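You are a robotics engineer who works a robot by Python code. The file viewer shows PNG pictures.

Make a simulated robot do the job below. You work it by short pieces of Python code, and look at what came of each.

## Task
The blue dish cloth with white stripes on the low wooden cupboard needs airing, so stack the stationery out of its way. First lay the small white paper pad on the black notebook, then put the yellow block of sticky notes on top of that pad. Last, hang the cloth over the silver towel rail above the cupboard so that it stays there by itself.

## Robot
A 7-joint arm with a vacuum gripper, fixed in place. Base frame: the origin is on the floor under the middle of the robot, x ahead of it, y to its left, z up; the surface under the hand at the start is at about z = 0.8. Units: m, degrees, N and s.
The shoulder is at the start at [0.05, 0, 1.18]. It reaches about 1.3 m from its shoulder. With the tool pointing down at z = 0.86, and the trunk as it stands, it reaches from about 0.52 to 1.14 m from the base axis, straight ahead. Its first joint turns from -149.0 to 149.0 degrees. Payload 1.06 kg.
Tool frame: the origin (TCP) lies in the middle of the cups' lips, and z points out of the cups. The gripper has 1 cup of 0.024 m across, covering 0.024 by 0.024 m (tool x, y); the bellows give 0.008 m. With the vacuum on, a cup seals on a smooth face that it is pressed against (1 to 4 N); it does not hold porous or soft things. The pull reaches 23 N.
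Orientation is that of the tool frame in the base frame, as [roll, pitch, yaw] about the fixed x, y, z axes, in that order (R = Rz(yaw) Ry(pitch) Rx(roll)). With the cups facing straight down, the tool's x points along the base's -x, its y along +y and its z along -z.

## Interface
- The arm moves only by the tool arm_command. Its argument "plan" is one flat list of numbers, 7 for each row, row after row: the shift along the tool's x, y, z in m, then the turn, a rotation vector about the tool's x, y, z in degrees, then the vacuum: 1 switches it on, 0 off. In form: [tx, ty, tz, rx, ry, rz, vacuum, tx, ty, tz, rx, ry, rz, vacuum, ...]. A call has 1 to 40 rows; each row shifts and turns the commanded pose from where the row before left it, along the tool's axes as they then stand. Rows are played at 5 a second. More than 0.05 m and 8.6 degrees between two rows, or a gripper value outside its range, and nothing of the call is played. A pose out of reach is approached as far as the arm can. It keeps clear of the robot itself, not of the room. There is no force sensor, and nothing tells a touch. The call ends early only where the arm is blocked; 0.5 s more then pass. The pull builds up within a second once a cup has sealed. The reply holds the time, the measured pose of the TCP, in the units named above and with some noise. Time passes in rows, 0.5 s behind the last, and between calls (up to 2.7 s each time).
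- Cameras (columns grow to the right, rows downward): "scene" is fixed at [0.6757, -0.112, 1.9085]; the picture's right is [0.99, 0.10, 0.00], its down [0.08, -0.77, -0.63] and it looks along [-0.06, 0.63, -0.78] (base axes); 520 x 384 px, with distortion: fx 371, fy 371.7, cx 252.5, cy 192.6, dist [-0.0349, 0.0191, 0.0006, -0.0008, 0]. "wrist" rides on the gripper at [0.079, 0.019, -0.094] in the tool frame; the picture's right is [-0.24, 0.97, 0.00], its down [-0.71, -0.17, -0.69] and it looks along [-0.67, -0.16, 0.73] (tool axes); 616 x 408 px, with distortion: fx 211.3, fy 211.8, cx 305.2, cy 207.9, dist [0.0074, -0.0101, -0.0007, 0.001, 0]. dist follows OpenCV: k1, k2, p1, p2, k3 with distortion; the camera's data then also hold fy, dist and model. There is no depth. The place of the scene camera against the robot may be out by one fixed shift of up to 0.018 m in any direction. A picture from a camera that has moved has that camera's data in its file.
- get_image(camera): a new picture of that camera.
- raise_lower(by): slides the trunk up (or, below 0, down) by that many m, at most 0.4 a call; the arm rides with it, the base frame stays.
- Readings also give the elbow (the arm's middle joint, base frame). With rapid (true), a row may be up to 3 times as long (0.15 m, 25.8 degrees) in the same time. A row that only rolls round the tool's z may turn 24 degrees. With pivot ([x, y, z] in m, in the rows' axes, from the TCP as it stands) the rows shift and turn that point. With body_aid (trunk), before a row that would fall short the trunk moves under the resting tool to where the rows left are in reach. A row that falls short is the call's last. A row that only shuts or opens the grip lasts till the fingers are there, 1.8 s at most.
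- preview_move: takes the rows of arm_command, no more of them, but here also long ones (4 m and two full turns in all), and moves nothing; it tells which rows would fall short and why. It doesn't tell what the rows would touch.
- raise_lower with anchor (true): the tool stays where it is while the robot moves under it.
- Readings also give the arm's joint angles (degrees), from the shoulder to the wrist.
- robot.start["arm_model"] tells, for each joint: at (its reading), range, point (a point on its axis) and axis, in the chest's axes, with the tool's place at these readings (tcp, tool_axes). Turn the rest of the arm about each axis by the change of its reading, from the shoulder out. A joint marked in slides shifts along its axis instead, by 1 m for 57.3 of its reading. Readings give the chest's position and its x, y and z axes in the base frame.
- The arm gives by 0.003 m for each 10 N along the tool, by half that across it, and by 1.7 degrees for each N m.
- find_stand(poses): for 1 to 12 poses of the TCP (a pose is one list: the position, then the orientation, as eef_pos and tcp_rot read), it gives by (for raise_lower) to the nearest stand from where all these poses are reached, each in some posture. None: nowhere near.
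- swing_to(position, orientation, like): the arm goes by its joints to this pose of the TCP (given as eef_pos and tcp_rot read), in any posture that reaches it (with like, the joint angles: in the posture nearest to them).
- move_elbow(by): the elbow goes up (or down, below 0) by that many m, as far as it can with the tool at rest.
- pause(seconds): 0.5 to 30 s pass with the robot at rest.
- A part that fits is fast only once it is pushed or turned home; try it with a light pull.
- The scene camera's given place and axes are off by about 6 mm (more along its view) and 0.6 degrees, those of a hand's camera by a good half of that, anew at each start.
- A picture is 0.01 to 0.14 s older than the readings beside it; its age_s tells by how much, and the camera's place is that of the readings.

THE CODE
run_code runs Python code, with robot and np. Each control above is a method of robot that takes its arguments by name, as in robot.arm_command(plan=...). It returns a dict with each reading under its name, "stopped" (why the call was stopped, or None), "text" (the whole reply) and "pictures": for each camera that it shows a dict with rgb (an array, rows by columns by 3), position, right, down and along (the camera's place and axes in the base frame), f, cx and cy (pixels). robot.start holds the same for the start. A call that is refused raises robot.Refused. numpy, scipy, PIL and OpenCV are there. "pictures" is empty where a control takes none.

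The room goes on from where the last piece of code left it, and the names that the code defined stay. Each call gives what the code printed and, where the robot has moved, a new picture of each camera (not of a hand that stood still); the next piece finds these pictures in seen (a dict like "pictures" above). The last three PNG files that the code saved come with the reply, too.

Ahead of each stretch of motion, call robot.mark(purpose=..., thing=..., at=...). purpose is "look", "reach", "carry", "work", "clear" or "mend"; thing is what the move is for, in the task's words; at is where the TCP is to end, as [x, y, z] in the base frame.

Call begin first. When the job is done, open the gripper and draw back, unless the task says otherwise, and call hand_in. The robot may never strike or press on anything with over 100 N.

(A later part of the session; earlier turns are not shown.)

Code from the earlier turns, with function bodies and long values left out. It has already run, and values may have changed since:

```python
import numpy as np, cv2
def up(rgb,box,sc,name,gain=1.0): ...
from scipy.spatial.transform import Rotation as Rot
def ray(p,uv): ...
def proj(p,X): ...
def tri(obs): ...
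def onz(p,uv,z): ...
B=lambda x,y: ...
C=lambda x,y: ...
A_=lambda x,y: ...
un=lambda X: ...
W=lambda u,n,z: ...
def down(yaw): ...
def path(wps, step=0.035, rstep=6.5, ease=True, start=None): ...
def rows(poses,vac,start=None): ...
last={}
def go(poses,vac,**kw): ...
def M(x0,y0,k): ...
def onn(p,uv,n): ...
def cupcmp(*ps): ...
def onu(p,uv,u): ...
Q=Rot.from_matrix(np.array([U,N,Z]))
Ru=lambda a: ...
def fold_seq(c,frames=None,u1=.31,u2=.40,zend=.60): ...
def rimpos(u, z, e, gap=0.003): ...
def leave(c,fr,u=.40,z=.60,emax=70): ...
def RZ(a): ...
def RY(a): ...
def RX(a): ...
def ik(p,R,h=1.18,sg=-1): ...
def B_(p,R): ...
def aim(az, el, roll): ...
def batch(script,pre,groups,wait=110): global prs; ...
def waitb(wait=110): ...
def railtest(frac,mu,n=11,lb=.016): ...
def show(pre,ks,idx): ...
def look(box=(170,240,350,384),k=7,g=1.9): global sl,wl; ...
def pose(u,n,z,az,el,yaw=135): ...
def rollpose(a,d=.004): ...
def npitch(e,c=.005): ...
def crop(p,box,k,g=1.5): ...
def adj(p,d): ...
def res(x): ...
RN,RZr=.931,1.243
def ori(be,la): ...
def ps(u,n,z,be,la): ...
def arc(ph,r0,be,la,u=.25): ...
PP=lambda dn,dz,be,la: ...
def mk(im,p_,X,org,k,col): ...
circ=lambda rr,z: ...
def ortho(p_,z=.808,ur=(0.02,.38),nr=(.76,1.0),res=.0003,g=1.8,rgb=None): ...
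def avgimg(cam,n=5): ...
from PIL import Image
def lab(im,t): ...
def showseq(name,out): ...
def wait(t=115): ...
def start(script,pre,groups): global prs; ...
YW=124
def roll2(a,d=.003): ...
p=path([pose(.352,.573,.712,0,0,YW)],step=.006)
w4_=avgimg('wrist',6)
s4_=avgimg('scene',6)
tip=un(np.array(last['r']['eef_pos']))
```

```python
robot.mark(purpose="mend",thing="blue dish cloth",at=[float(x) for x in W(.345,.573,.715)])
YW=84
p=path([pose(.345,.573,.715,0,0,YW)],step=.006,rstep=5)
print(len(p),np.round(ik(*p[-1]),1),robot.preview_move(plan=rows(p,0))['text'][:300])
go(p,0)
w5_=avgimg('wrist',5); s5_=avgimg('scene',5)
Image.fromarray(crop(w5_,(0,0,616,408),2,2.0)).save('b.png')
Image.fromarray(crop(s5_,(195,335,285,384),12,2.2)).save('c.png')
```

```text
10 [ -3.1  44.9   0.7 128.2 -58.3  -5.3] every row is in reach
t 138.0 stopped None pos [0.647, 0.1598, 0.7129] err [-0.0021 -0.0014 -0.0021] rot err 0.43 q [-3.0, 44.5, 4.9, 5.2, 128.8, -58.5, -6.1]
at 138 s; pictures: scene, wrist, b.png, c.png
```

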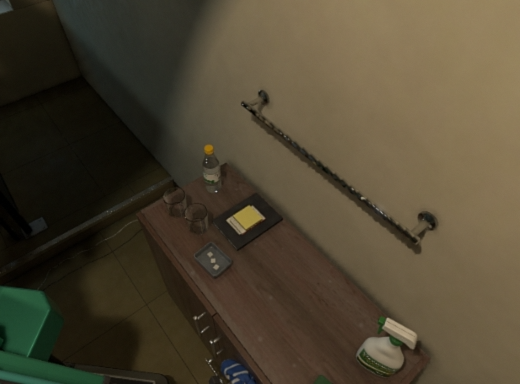

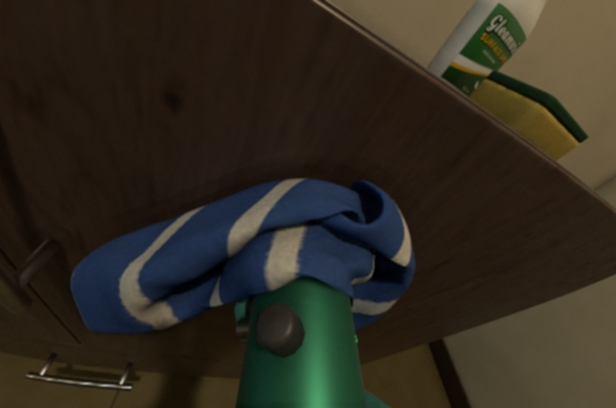

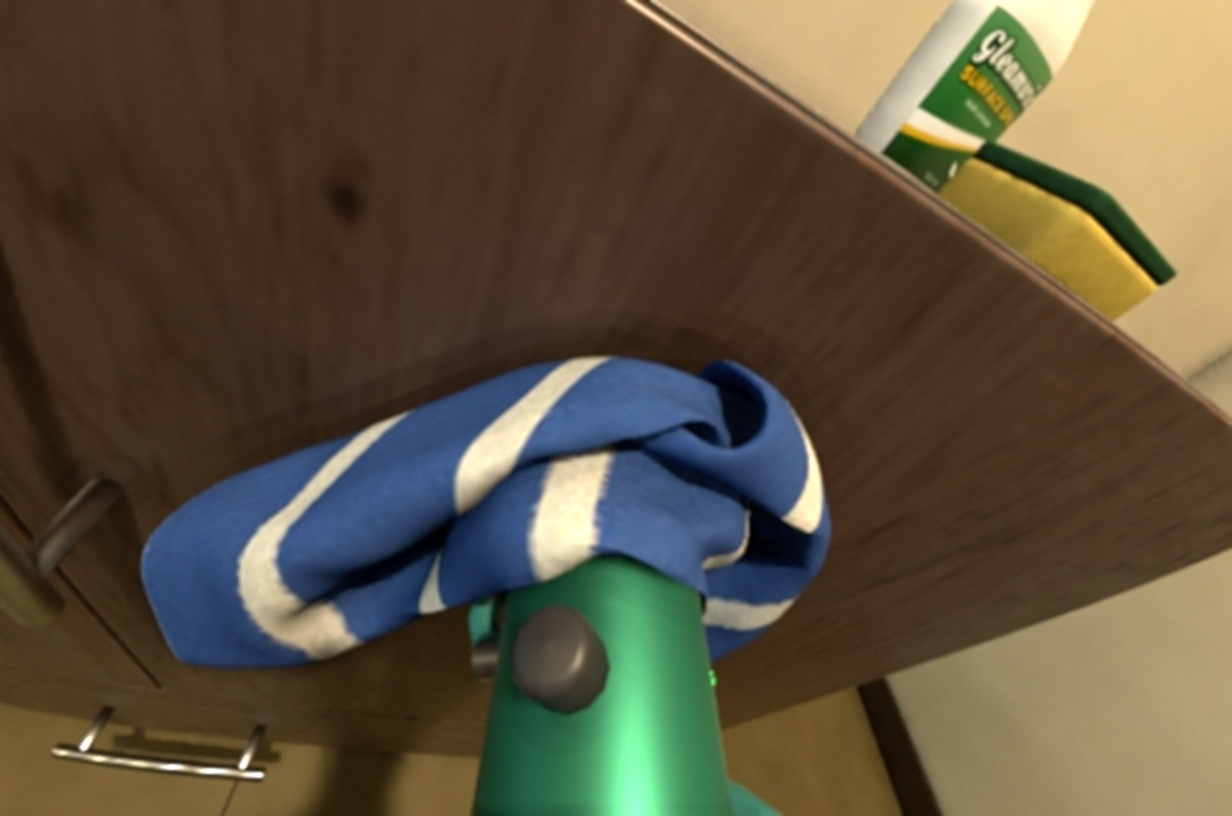

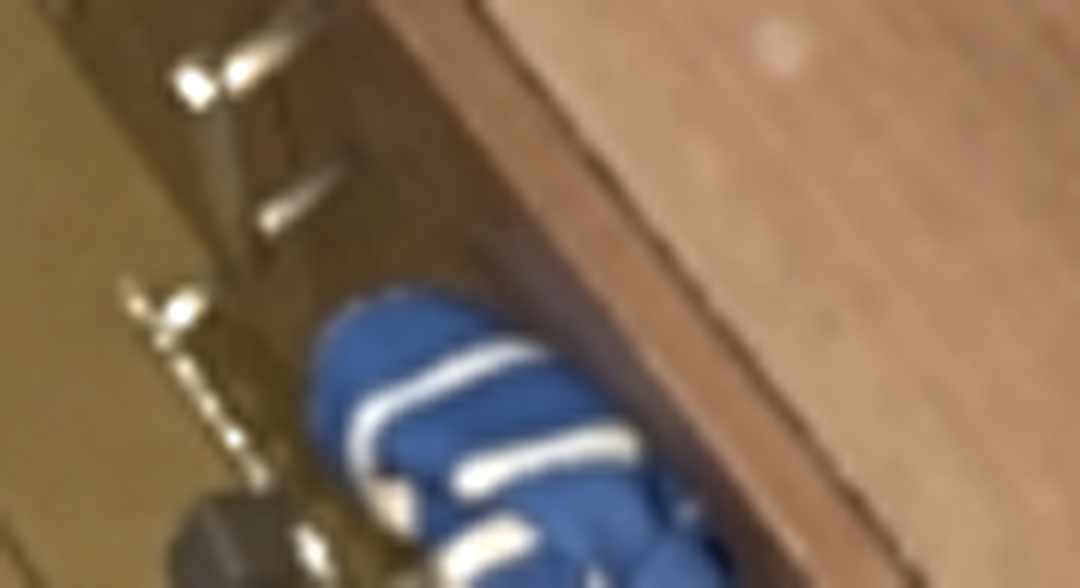

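```python
tip=np.array(un(np.array(last['r']['eef_pos'])));print('tip',tip.round(4),'cam',(np.array(un(np.array(w5_['position'])))-tip).round(3))
Ms=lambda x,y:(195+(x+.5)/12-.5,335+(y+.5)/12-.5);Mw=lambda x,y:((x+.5)/2-.5,(y+.5)/2-.5)
for nm,a,b in [('s4 near',(465,480),(470,500)),('s5 bend',(365,440),(255,570)),('s5 in',(400,505),(330,635)),('s3 top',(525,530),(583,460)),('s3 in',(455,570),(562,565)),('kink',(690,510),(722,368)),('s2 in',(595,580),(747,520)),('left end',(320,370),(150,580))]:
    X,res=tri([(s5_,Ms(*a)),(w5_,Mw(*b))]);print(nm,(np.array(un(X))-tip).round(3),res)
for nm,b in [('s2 out',(805,510)),('s1',(745,612)),('rightmost',(830,545)),('low right',(712,660))]:
    print(nm,[(np.array(un(onn(w5_,Mw(*b),n)))-tip).round(3) for n in (.555,.535,.515)])
```

```text
tip [0.3445 0.5705 0.7129] cam [-0.038 -0.097  0.081]
s4 near [-0.034 -0.044  0.003] [0.002, 0.002]
s5 bend [-0.067 -0.055 -0.027] [0.0012, 0.0012]
s5 in [-0.054 -0.054 -0.063] [0.0009, 0.0009]
s3 top [-0.014 -0.041  0.02 ] [0.0001, 0.0001]
s3 in [-0.017 -0.061  0.017] [0.002, 0.002]
kink [ 0.013 -0.011  0.036] [0.0031, 0.0031]
s2 in [ 0.012 -0.044  0.03 ] [0.0094, 0.0094]
left end [-0.093 -0.051 -0.052] [0.0005, 0.0005]
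s2 out [array([ 0.075, -0.015,  0.   ]), array([ 0.047, -0.035,  0.02 ]), array([ 0.02 , -0.055,  0.04 ])]
s1 [array([ 0.111, -0.015, -0.078]), array([ 0.074, -0.035, -0.039]), array([ 0.038, -0.055,  0.   ])]
rightmost [array([ 0.1  , -0.015, -0.014]), array([ 0.066, -0.035,  0.01 ]), array([ 0.033, -0.055,  0.033])]
low right [array([ 0.137, -0.015, -0.142]), array([ 0.094, -0.035, -0.088]), array([ 0.051, -0.055, -0.033])]
at 138 s; pictures: none, as the robot has not moved
```

```python
robot.mark(purpose="carry",thing="blue dish cloth",at=[float(x) for x in W(.31,.68,1.06)])
p=[pose(.345,npitch(e)+.0012*(1-e/22),.715+.021*np.sin(np.radians(e)),0,e,YW) for e in (1.5,4.5,8,12,16,19.5,22)]
p+=path([pose(.345,.562,.728,0,23,YW),pose(.345,.545,.745,0,24,YW),pose(.345,.535,.82,2,24,YW),pose(.342,.545,.92,5,24,YW),pose(.33,.60,1.0,9,23,YW),pose(.31,.68,1.06,12,22,YW)],step=.016,start=p[-1])
print(len(p),[np.round(un(q[0]),4) for q in p[:8]])
print([np.round(ik(*p[i]),2) for i in (6,12,20,26,-1)],robot.preview_move(plan=rows(p,0))['text'][:300])
```

```text
35 [array([0.345 , 0.5731, 0.7155]), array([0.345 , 0.5729, 0.7166]), array([0.345 , 0.5726, 0.7179]), array([0.345 , 0.5721, 0.7194]), array([0.345 , 0.5715, 0.7208]), array([0.345 , 0.5704, 0.722 ]), array([0.345 , 0.5695, 0.7229]), array([0.345 , 0.5649, 0.7259])]
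[array([ -3.92,  41.67,   0.71, 141.69, -79.35, -12.6 ]), array([ -1.03,  43.93,   0.65, 139.01, -81.16,  -9.11]), array([ -0.99,  53.5 ,   0.58, 134.85, -76.05,  -0.4 ]), array([ -4.9 ,  62.4 ,   0.57, 132.27, -69.15,   6.47]), array([-11.41,  71.16,   0.6 , 130.42, -60.45,  12.01])] every row is in reach
at 138 s; pictures: scene, wrist
```

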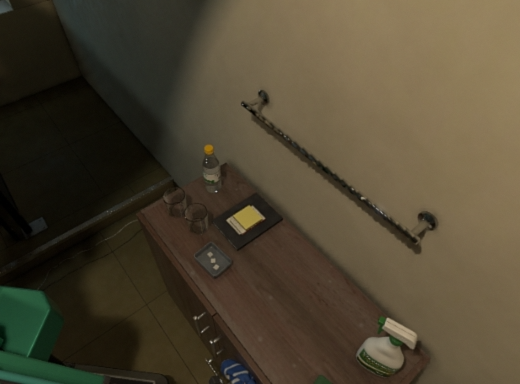

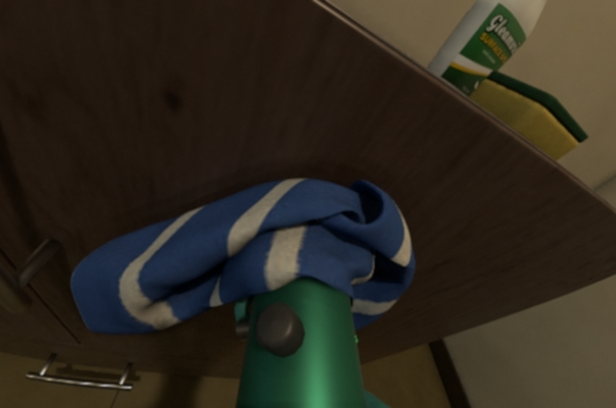

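```python
p=[pose(.348,npitch(e)+.0012*max(1-e/22,0),.715+.021*np.sin(np.radians(e)),0,e,YW) for e in (1.5,4.5,8.5,13,17.5,22,26.5,31,35,38)]
p+=path([pose(.348,.559,.735,0,41,YW),pose(.348,.543,.752,1,42,YW),pose(.348,.535,.82,3,42,YW),pose(.345,.545,.92,6,41,YW),pose(.332,.60,1.0,9,39,YW),pose(.31,.68,1.06,12,36,YW)],step=.0185,start=p[-1])
print(len(p),[np.round(ik(*p[i]),2) for i in (9,12,20,26,-1)])
t=robot.preview_move(plan=rows(p,0))['text'];print(t[:300])
if 'every row' in t and len(p)<=40:
    go(p,0)
    w6_=avgimg('wrist',4); s6_=avgimg('scene',5)
    Image.fromarray(crop(w6_,(0,0,616,408),2,1.6)).save('b.png')
    Image.fromarray(crop(s6_,(190,250,330,384),7,1.9)).save('c.png')
```

```text
34 [array([ -5.32,  40.62,   0.75, 149.7 , -94.16, -14.36]), array([ -4.  ,  41.06,   0.73, 149.73, -98.21, -12.53]), array([ -3.15,  50.25,   0.63, 146.4 , -91.64,  -4.57]), array([ -7.06,  59.49,   0.61, 145.27, -82.1 ,   0.28]), array([-13.02,  68.07,   0.63, 143.63, -71.3 ,   3.86])]
every row is in reach
t 145.2 stopped None pos [0.698, 0.2613, 1.0574] err [-0.002  -0.0003 -0.0026] rot err 0.28 q [-13.1, 67.8, 4.0, 4.2, 143.8, -71.3, 3.5]
at 146 s; pictures: scene, wrist, b.png, c.png
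```

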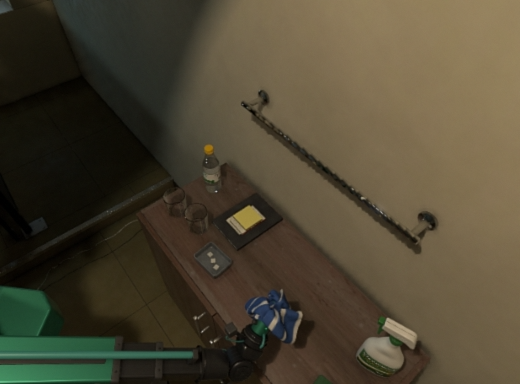

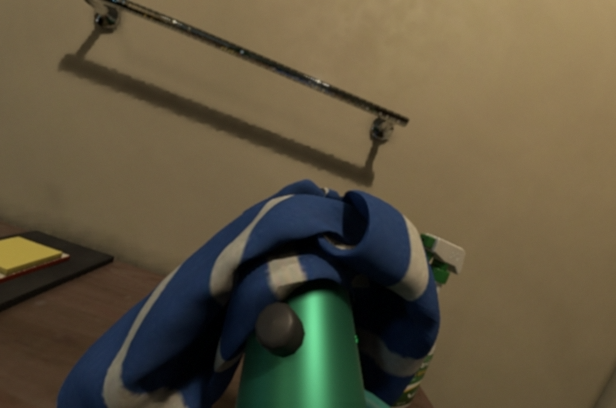

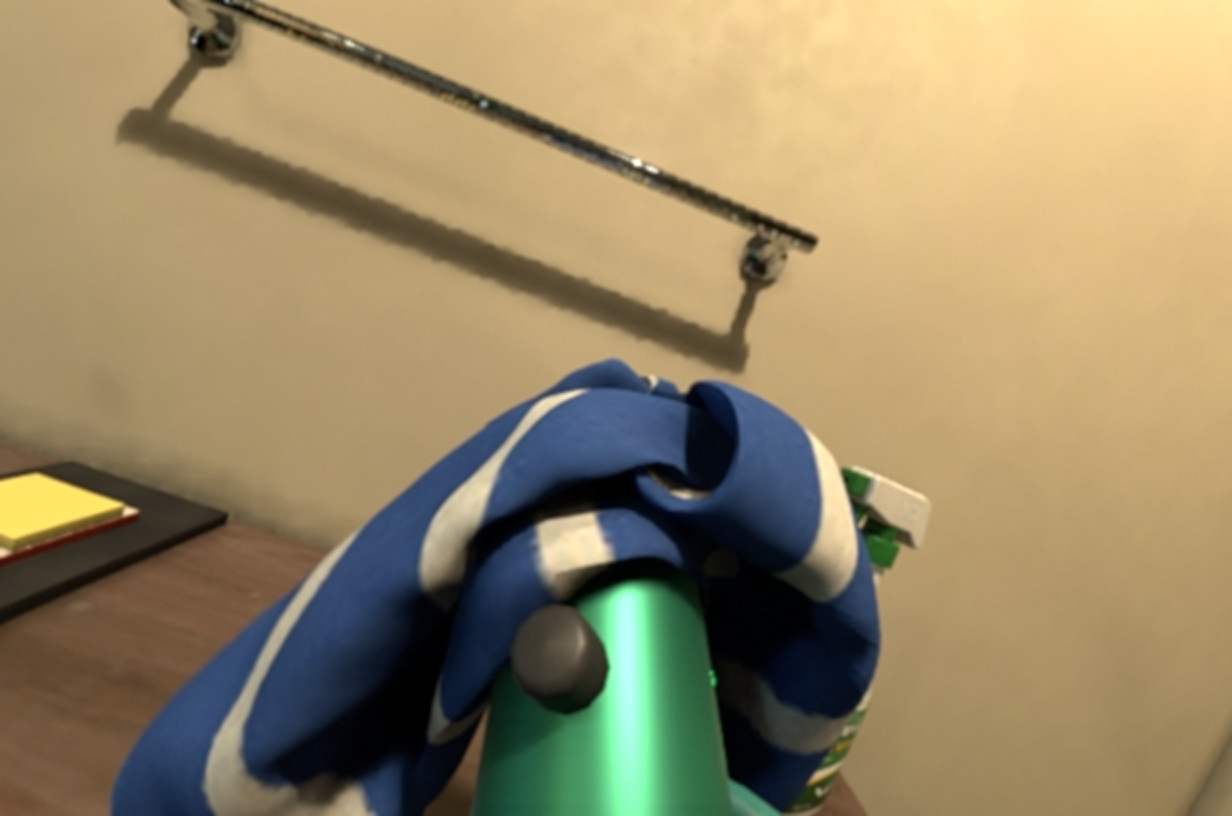

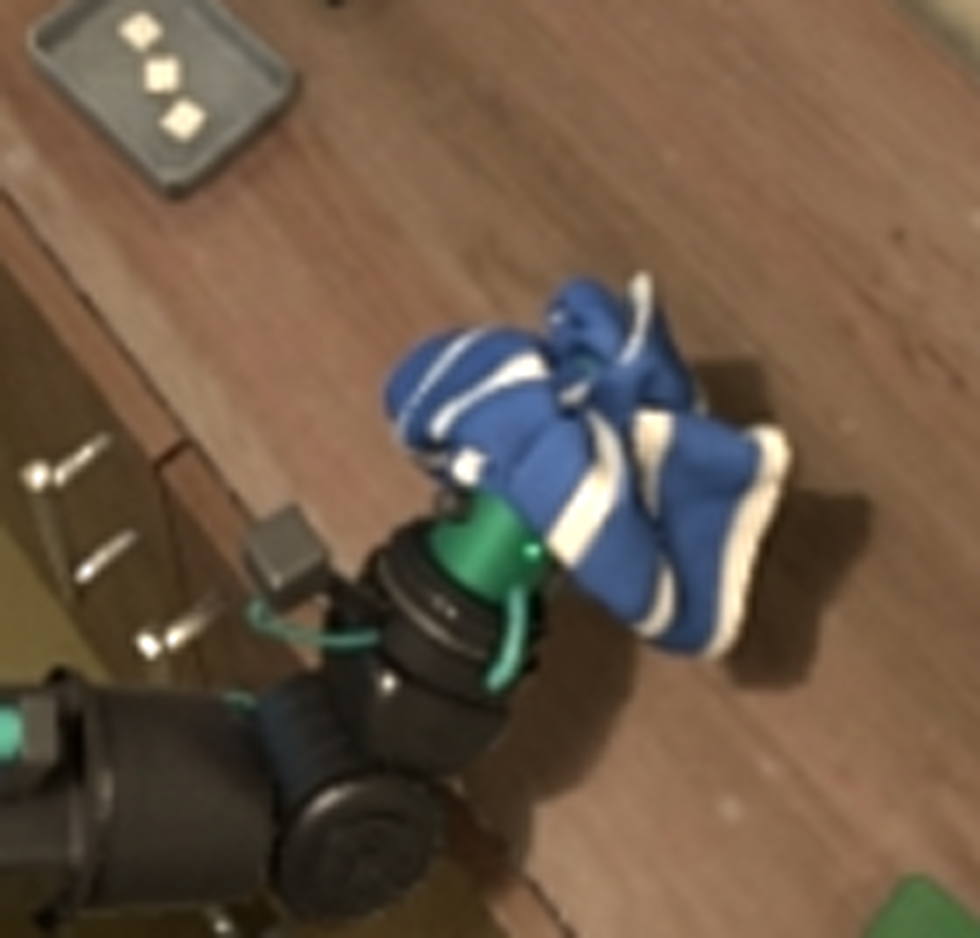

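```python
robot.mark(purpose="carry",thing="blue dish cloth",at=[float(x) for x in W(.2,.931,1.28)])
p=path([pose(.285,.745,1.22,14,30,YW),pose(.25,.83,1.42,18,22,YW)],step=.024)
t=robot.preview_move(plan=rows(p,0))['text'];print(len(p),np.round(ik(*p[-1]),2),t[:300])
if 'every row' in t:
    go(p,0)
    w7_=avgimg('wrist',4); s7_=avgimg('scene',6)
    Image.fromarray(crop(w7_,(0,0,616,408),2,1.4)).save('b.png')
    Image.fromarray(crop(s7_,(230,130,390,290),7,1.6)).save('c.png')
```

```text
19 [-21.62 103.85   0.7  107.84 -40.08  46.47] every row is in reach
t 150.0 stopped None pos [0.7607, 0.4095, 1.4186] err [-0.003  -0.0006 -0.0014] rot err 0.32 q [-21.7, 103.7, 6.1, 6.4, 108.4, -40.0, 45.9]
at 150 s; pictures: scene, wrist, b.png, c.png
```

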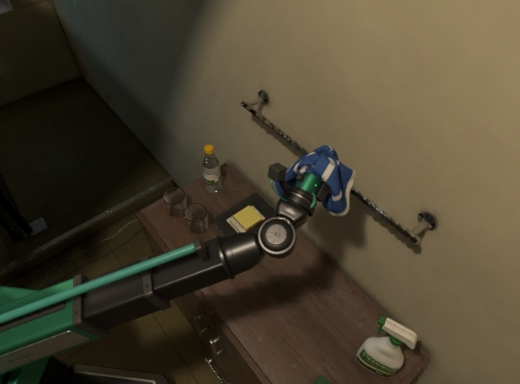

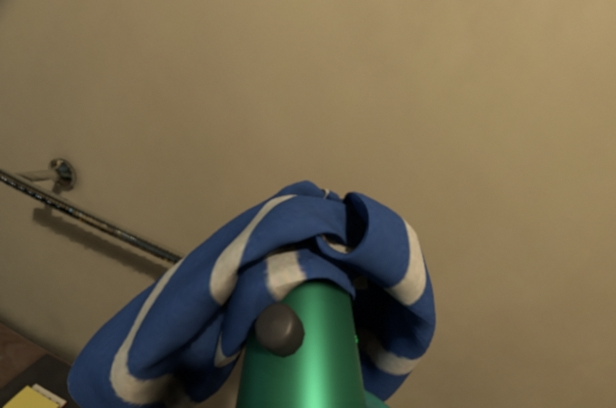

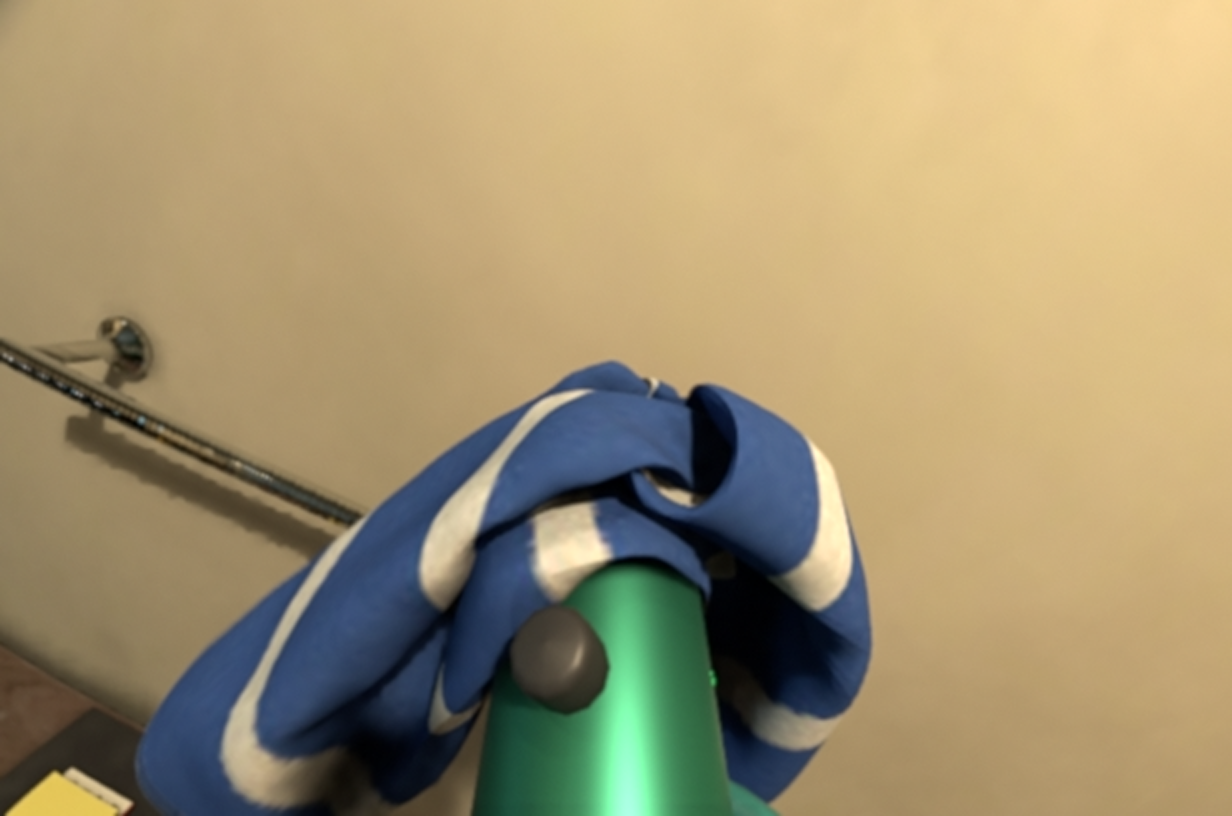

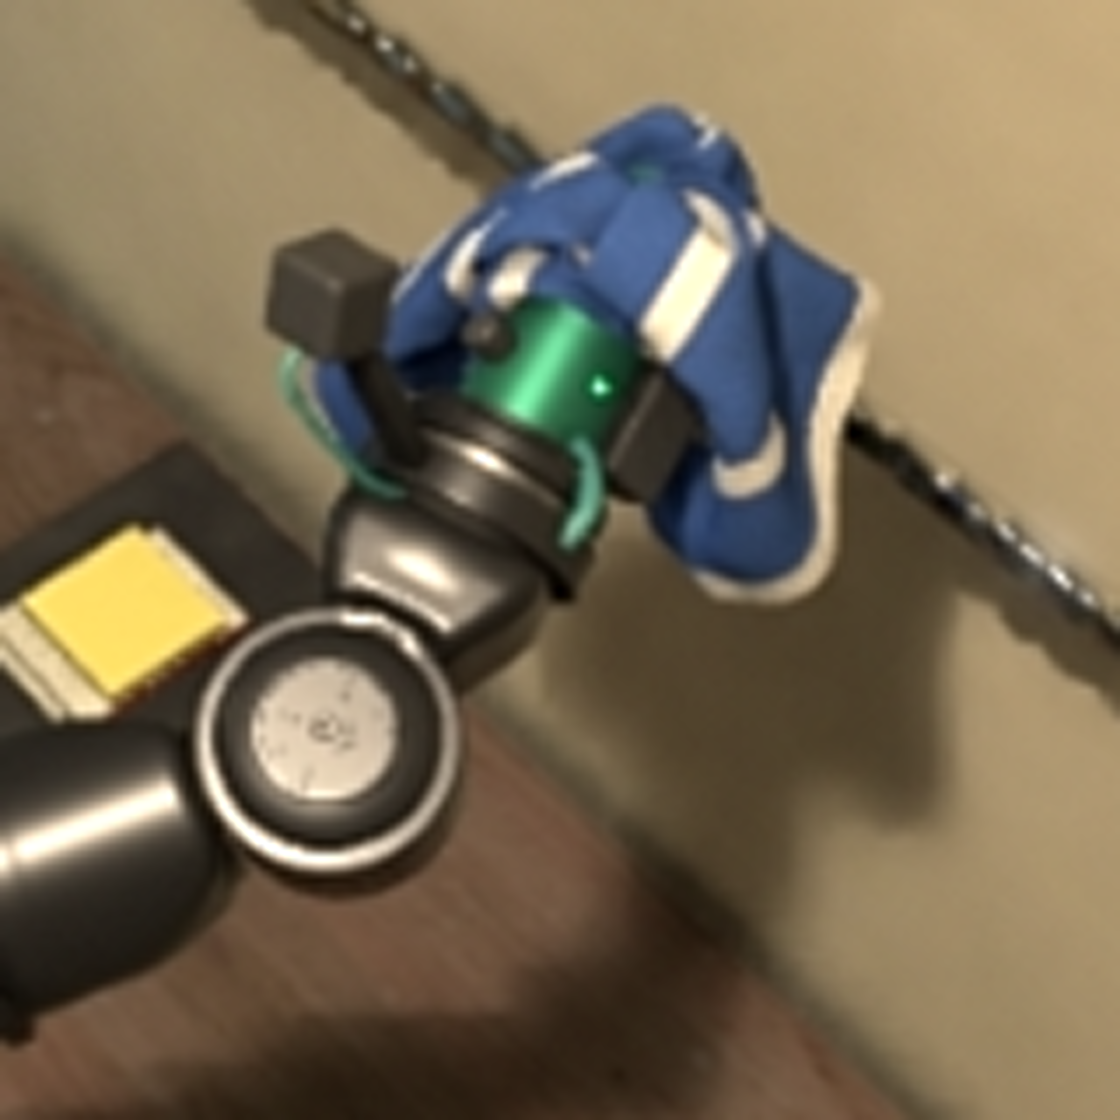

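```python
Rn=lambda a:Rot.from_rotvec([0,np.radians(a),0])
def SP(u,dn,dz,el,az=80,yw=None): return (W(u,RN+dn,RZr+dz),Q.inv()*Rn(el)*aim(az,0,YW if yw is None else yw))
print(RN,RZr)
for q in [SP(.18,0,.2,14),SP(.19,0,.06,-5),SP(.2,0,.03,-25),SP(.21,0,.025,-75),SP(.24,0,.12,-80)]: print(ik(*q))
p=path([pose(.215,.872,1.45,48,19,YW),SP(.18,-.008,.205,14)],step=.015,rstep=4.5)
t=robot.preview_move(plan=rows(p,0))['text'];print(len(p),t[:300])
if 'every row' in t:
    go(p,0)
    w8_=avgimg('wrist',4); s8_=avgimg('scene',6)
    Image.fromarray(crop(w8_,(0,0,616,408),2,1.4)).save('b.png')
    Image.fromarray(crop(s8_,(250,90,410,250),7,1.6)).save('c.png')
```

```text
0.931 1.243
[-24.11 103.23   0.95 105.95 -96.85  68.97]
[ -23.25   98.55    0.94   86.78 -102.29   57.84]
[ -23.66  100.61    0.94   67.03 -103.71   51.93]
[ -30.45  106.96    0.93   17.16 -100.25   41.85]
[ -29.59  112.49    0.97   12.62 -104.97   40.55]
17 every row is in reach
t 154.1 stopped None pos [0.7792, 0.5236, 1.4459] err [-0.0007 -0.0018 -0.0021] rot err 0.24 q [-23.9, 103.6, 13.1, 13.3, 106.1, -96.8, 69.2]
at 154 s; pictures: scene, wrist, b.png, c.png
```

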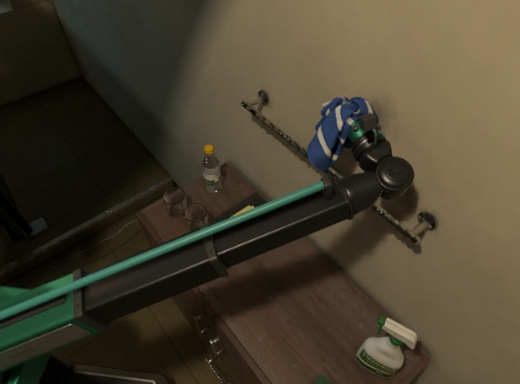

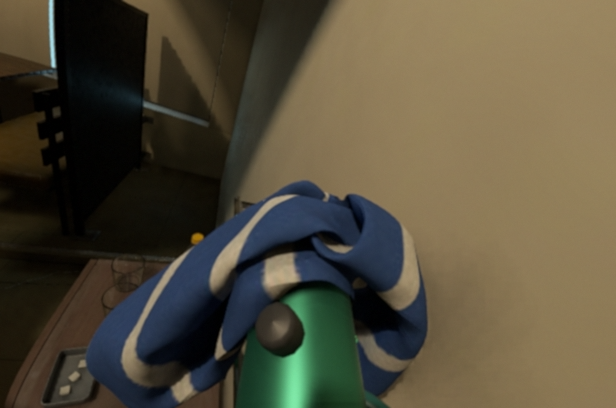

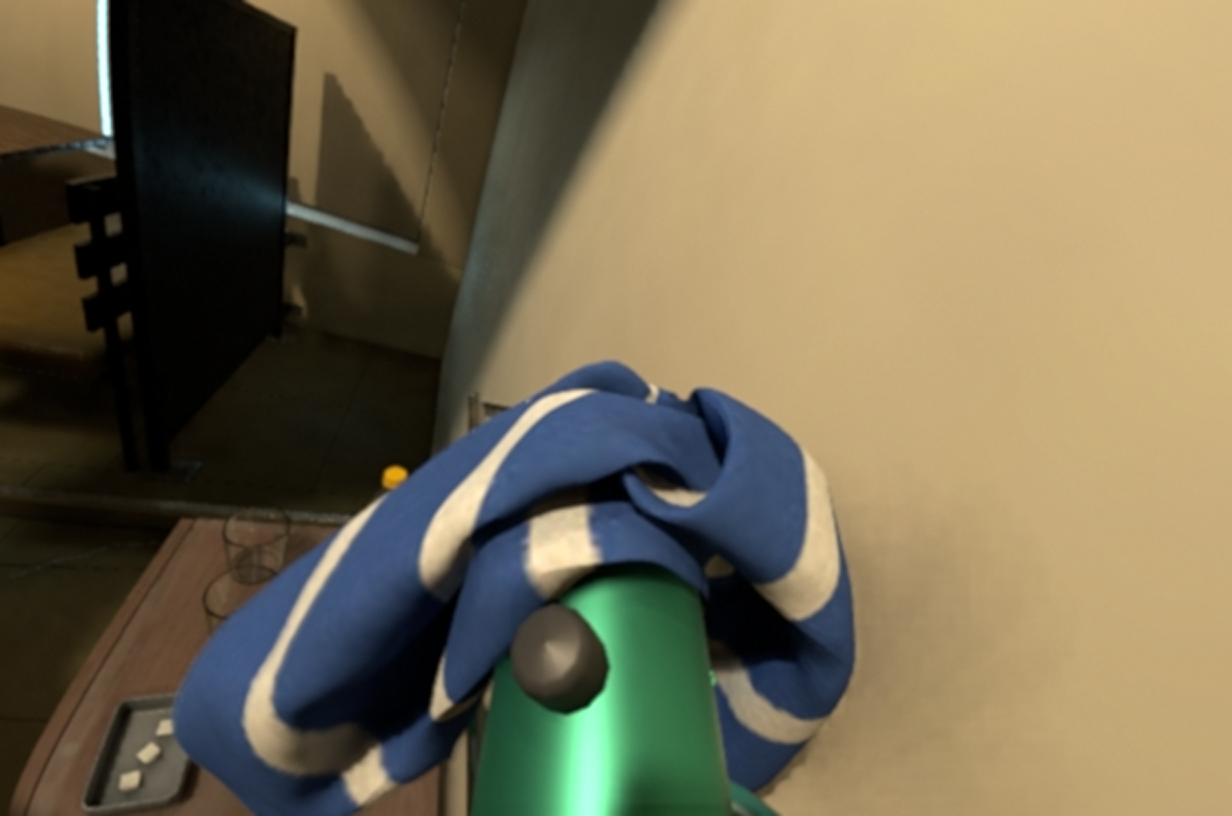

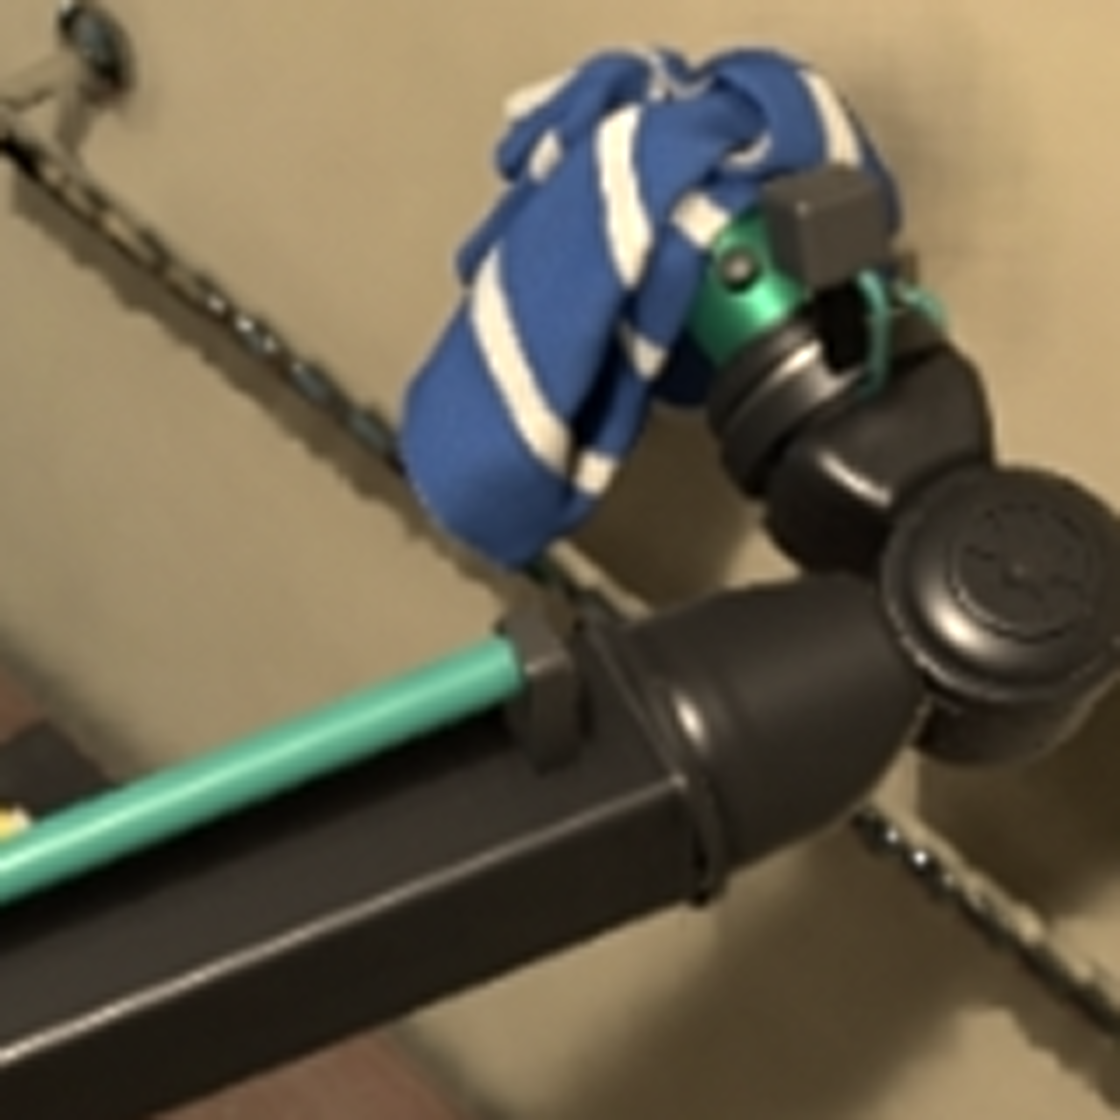

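```python
def toolpose(w):
    # tool pose from the wrist picture's camera pose
    Cm_=np.array([w['right'],w['down'],w['along']]).T
    w_ref=w8_;Rt=Rot.from_euler('xyz',last['r']['tcp_rot'],degrees=True).as_matrix();pt=np.array(last['r']['eef_pos'])
    C0=np.array([w_ref['right'],w_ref['down'],w_ref['along']]).T
    Rrel=Rt.T@C0;prel=Rt.T@(np.array(w_ref['position'])-pt)
    R_=Cm_@Rrel.T;return np.array(w['position'])-R_@prel,R_
def inframe(pic,w,level=0.):
    # camera re-expressed in a frame at the tip: x right of tool, y along tool (horizontal), z up; level: share of pitch that the cloth follows
    p_,R_=toolpose(w);z=R_[:,2];el=np.arcsin(z[2]);f=np.array([z[0],z[1],0]);f/=np.linalg.norm(f);r=np.cross(f,[0,0,1.])
    F=np.array([r,f,[0,0,1.]]);F=Rot.from_rotvec([-(el-np.radians(14))*level,0,0]).as_matrix()@F
    q=dict(pic);q['position']=F@(np.array(pic['position'])-p_)
    for k in ('right','down','along'): q[k]=F@np.array(pic[k])
    return q
Mk=lambda x0,y0,k:(lambda x,y:(x0+(x+.5)/k-.5,y0+(y+.5)/k-.5))
m6,m7,m8,mw=Mk(190,250,7),Mk(230,130,7),Mk(250,90,7),Mk(0,0,2)
for lv in (.5,1.):
    A6,A7,A8=inframe(s6_,w6_,lv),inframe(s7_,w7_,lv),inframe(s8_,w8_,lv);B7,B8=inframe(w7_,w7_,lv),inframe(w8_,w8_,lv)
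    for nm,obs in [('white far corner',[(A6,m6(778,432)),(A7,m7(870,288))]),('white mid',[(A6,m6(735,530)),(A7,m7(828,400))]),('white near bend',[(A6,m6(715,655)),(A7,m7(805,590))]),
      ('s1 near',[(A6,m6(645,630)),(A7,m7(730,488)),(B7,mw(800,738))]),('s2 near',[(A6,m6(560,550)),(A7,m7(655,345)),(B7,mw(815,600))]),('s1 inner',[(A6,m6(652,415)),(A7,m7(755,222))]),
      ('tip loop',[(A6,m6(585,285)),(A7,m7(665,108)),(A8,m8(615,55)),(B8,mw(612,365))]),('tip stripe end',[(A6,m6(642,278)),(A7,m7(710,135))]),
      ('s3 top',[(A8,m8(700,218)),(B8,mw(562,545))]),('s4 near',[(A8,m8(630,278)),(B8,mw(440,585))]),('s5 near',[(A8,m8(560,462)),(B8,mw(290,760))]),('s5 inner',[(A8,m8(592,478)),(B8,mw(365,785))]),('blue end',[(A8,m8(420,490)),(B8,mw(180,735))]),('s4 inner',[(A8,m8(648,360)),(B8,mw(445,712))])]:
        X,res=tri(obs);print(lv,nm,X.round(3),res)
```

```text
0.5 white far corner [ 0.058  0.014 -0.034] [0.0004, 0.0004]
0.5 white mid [ 0.064 -0.021 -0.044] [0.0003, 0.0003]
0.5 white near bend [ 0.079 -0.054 -0.083] [0.0003, 0.0003]
0.5 s1 near [ 0.058 -0.068 -0.034] [0.0025, 0.0026, 0.0003]
0.5 s2 near [ 0.028 -0.069  0.009] [0.0006, 0.0009, 0.0009]
0.5 s1 inner [ 0.028 -0.014  0.005] [0.0022, 0.0022]
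0.5 tip loop [-0.007 -0.     0.019] [0.0103, 0.0029, 0.004, 0.0039]
0.5 tip stripe end [-0.004  0.026 -0.015] [0.0048, 0.0048]
0.5 s3 top [-0.014 -0.06   0.004] [0.0003, 0.0003]
0.5 s4 near [-0.032 -0.058 -0.013] [0.0012, 0.0012]
0.5 s5 near [-0.051 -0.066 -0.069] [0.0004, 0.0004]
0.5 s5 inner [-0.035 -0.064 -0.085] [0.0003, 0.0003]
0.5 blue end [-0.082 -0.05  -0.087] [0.0067, 0.0067]
0.5 s4 inner [-0.024 -0.065 -0.042] [0.0014, 0.0014]
1.0 white far corner [ 0.059  0.007 -0.03 ] [0.0004, 0.0004]
1.0 white mid [ 0.065 -0.028 -0.035] [0.0, 0.0]
1.0 white near bend [ 0.081 -0.069 -0.064] [0.0008, 0.0008]
1.0 s1 near [ 0.057 -0.072 -0.027] [0.0026, 0.0017, 0.0012]
1.0 s2 near [ 0.028 -0.068  0.014] [0.0013, 0.0004, 0.0016]
1.0 s1 inner [ 0.028 -0.013  0.005] [0.0023, 0.0023]
1.0 tip loop [-0.007  0.002  0.017] [0.0113, 0.0022, 0.0056, 0.004]
1.0 tip stripe end [-0.003  0.023 -0.014] [0.0047, 0.0047]
1.0 s3 top [-0.014 -0.06   0.004] [0.0003, 0.0003]
1.0 s4 near [-0.032 -0.058 -0.013] [0.0012, 0.0012]
1.0 s5 near [-0.051 -0.066 -0.069] [0.0004, 0.0004]
1.0 s5 inner [-0.035 -0.064 -0.085] [0.0003, 0.0003]
1.0 blue end [-0.082 -0.05  -0.087] [0.0067, 0.0067]
1.0 s4 inner [-0.024 -0.065 -0.042] [0.0014, 0.0014]
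at 154 s; pictures: none, as the robot has not moved
```

```python
def snap(box=(250,100,410,260)):
    global wn,sn
    wn=avgimg('wrist',3); sn=avgimg('scene',6)
    Image.fromarray(crop(wn,(0,100,616,408),2,1.5)).save('b.png')
    Image.fromarray(crop(sn,box,7,1.7)).save('c.png')
p=path([SP(.182,.004,.16,10),SP(.186,.008,.10,2)],step=.011,rstep=3)
t=robot.preview_move(plan=rows(p,0))['text'];print(len(p),t[:300])
if 'every row' in t:
    go(p,0);snap((250,115,410,275));w9_,s9_=wn,sn
```

```text
12 every row is in reach
t 157.1 stopped None pos [0.7945, 0.5302, 1.3416] err [-0.001  -0.0023 -0.0014] rot err 0.22 q [-23.5, 99.4, 13.2, 13.4, 94.0, -100.8, 61.4]
at 157 s; pictures: scene, wrist, b.png, c.png
```

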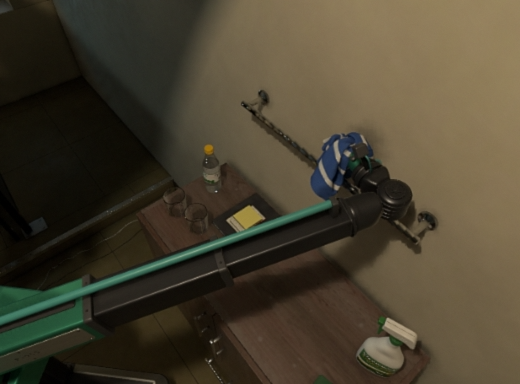

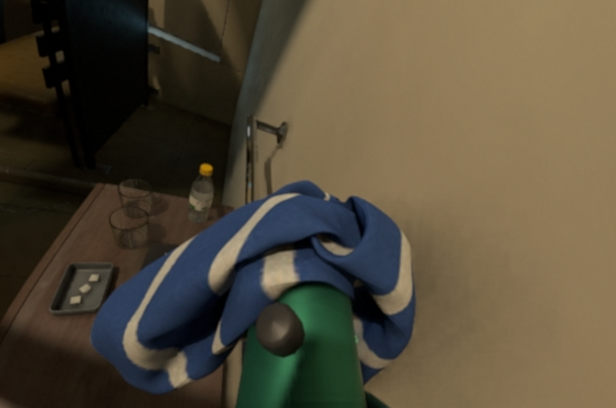

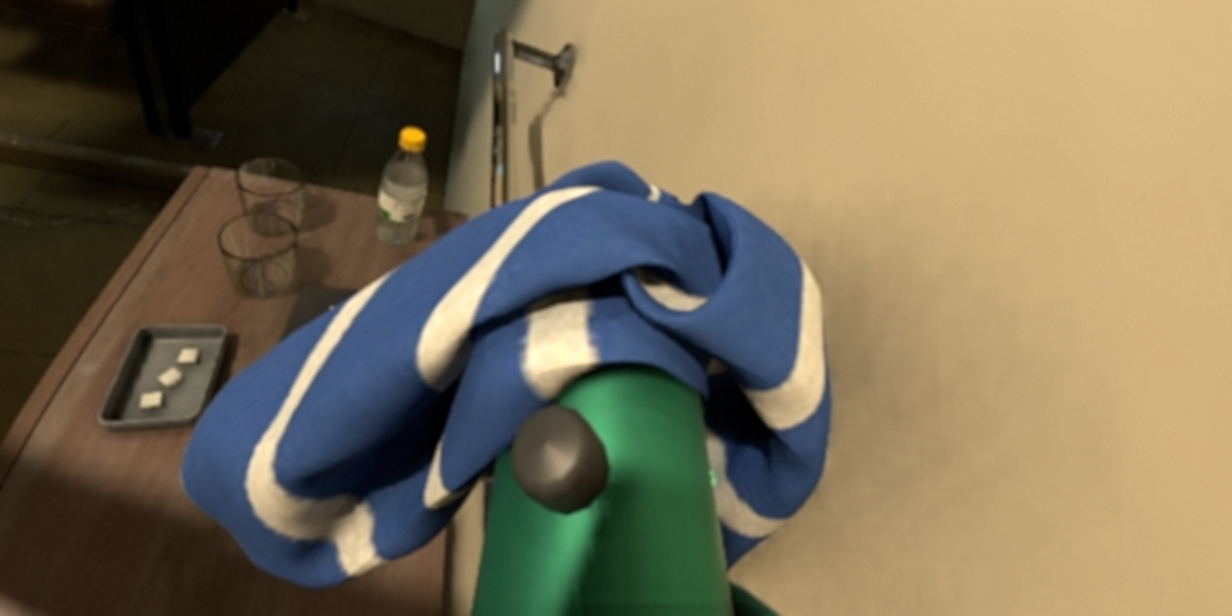

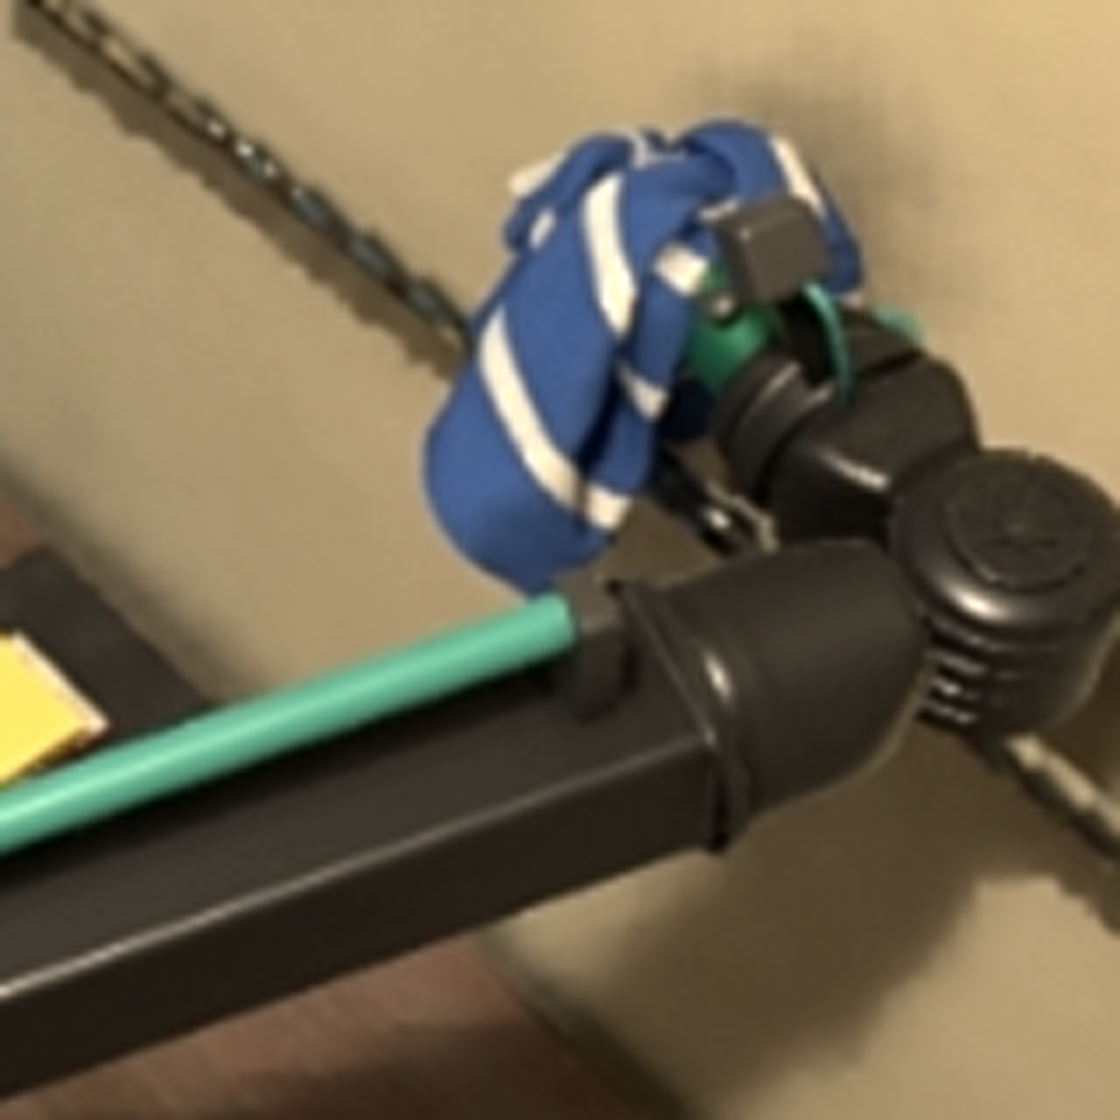

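```python
YW=68
p=path([SP(.19,.008,.062,-8)],step=.007,rstep=3)
t=robot.preview_move(plan=rows(p,0))['text'];print(len(p),t[:300])
if 'every row' in t:
    go(p,0);snap((250,125,410,285));w10_,s10_=wn,sn
```

```text
8 every row is in reach
t 159.1 stopped None pos [0.796, 0.5276, 1.3034] err [-0.0023 -0.002  -0.0016] rot err 0.27 q [-23.4, 99.1, 13.2, 13.4, 84.0, -102.6, 73.1]
at 159 s; pictures: scene, wrist, b.png, c.png
```

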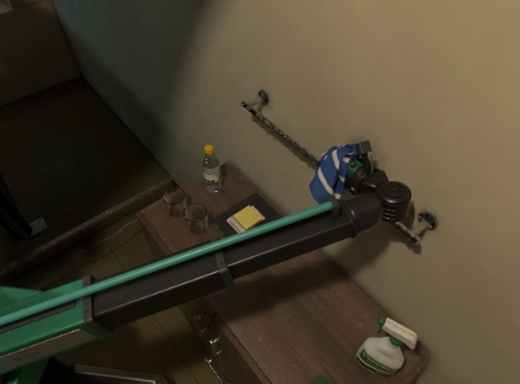

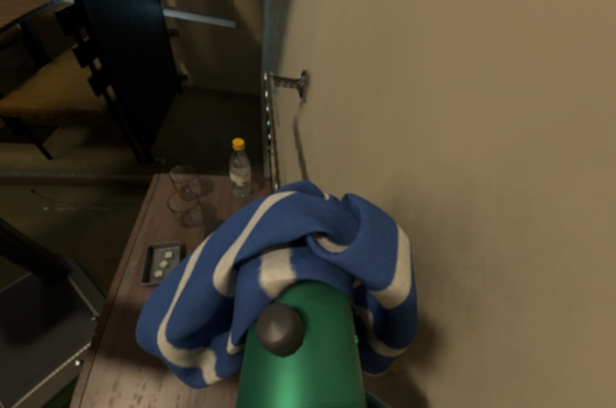

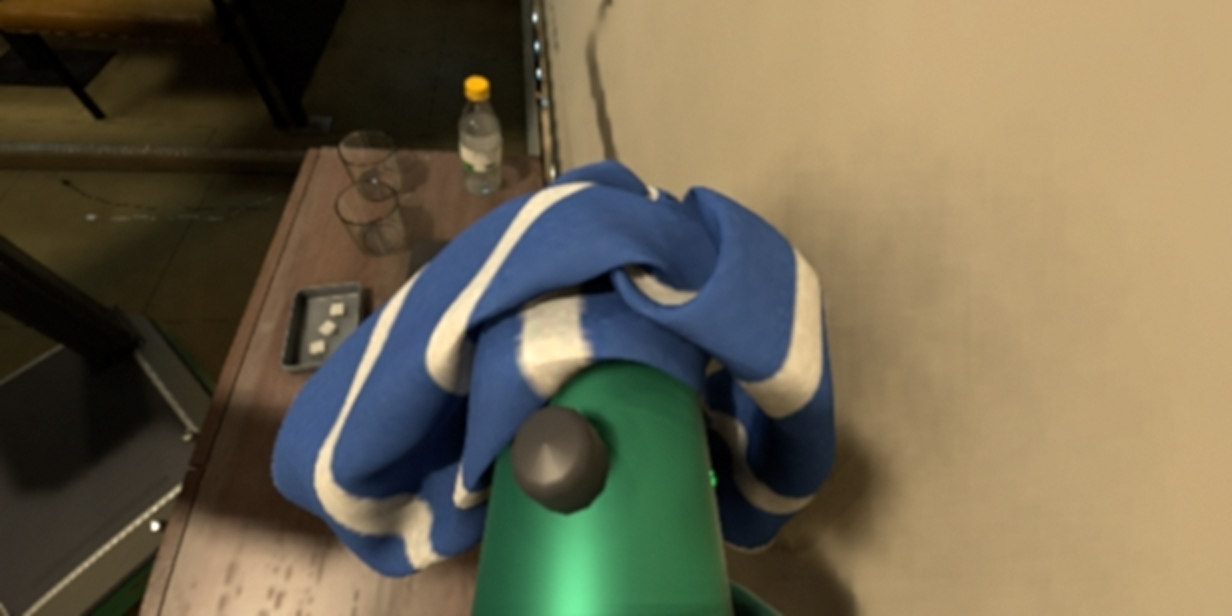

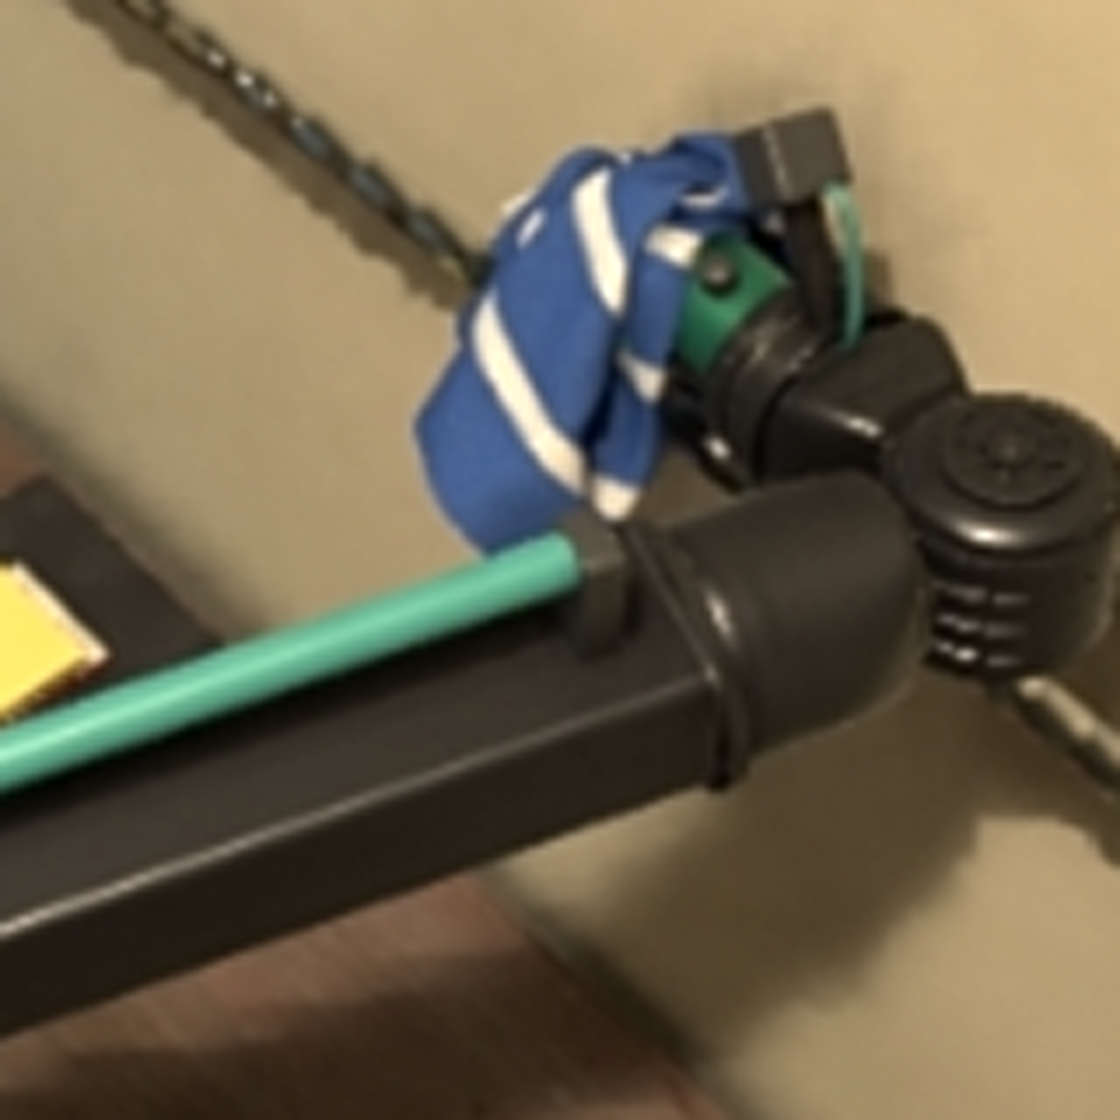

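```python
def overlay(s,w,box,k):
    p_,R_=toolpose(w);im=crop(s,box,k,2.0).copy()
    def P_(X): 
        q=np.array(proj(s,X)).ravel()[:2];return (int((q[0]-box[0]+.5)*k),int((q[1]-box[1]+.5)*k))
    cs=[np.array([x,y,z]) for x in (-.042,-.015) for y in (-.012,.012) for z in (-.092,-.058)]
    for a in cs:
        for b in cs:
            if (a!=b).sum()==1: cv2.line(im,P_(p_+R_@a),P_(p_+R_@b),(255,0,0),1)
    for z,r in ((0,.012),(-.052,.02),(-.095,.036),(-.115,.036)):
        pts=[P_(p_+R_@[r*np.cos(a),r*np.sin(a),z]) for a in np.linspace(0,2*np.pi,25)]
        for a,b in zip(pts,pts[1:]): cv2.line(im,a,b,(255,255,0),1)
    cv2.line(im,P_(W(0,RN,RZr)),P_(W(.45,RN,RZr)),(0,255,255),1)
    return im
Image.fromarray(overlay(s7_,w7_,(270,140,370,230),11)).save('a.png')
Image.fromarray(overlay(s10_,w10_,(295,135,395,225),11)).save('b.png')
```

```text
at 159 s; pictures: a.png, b.png
```

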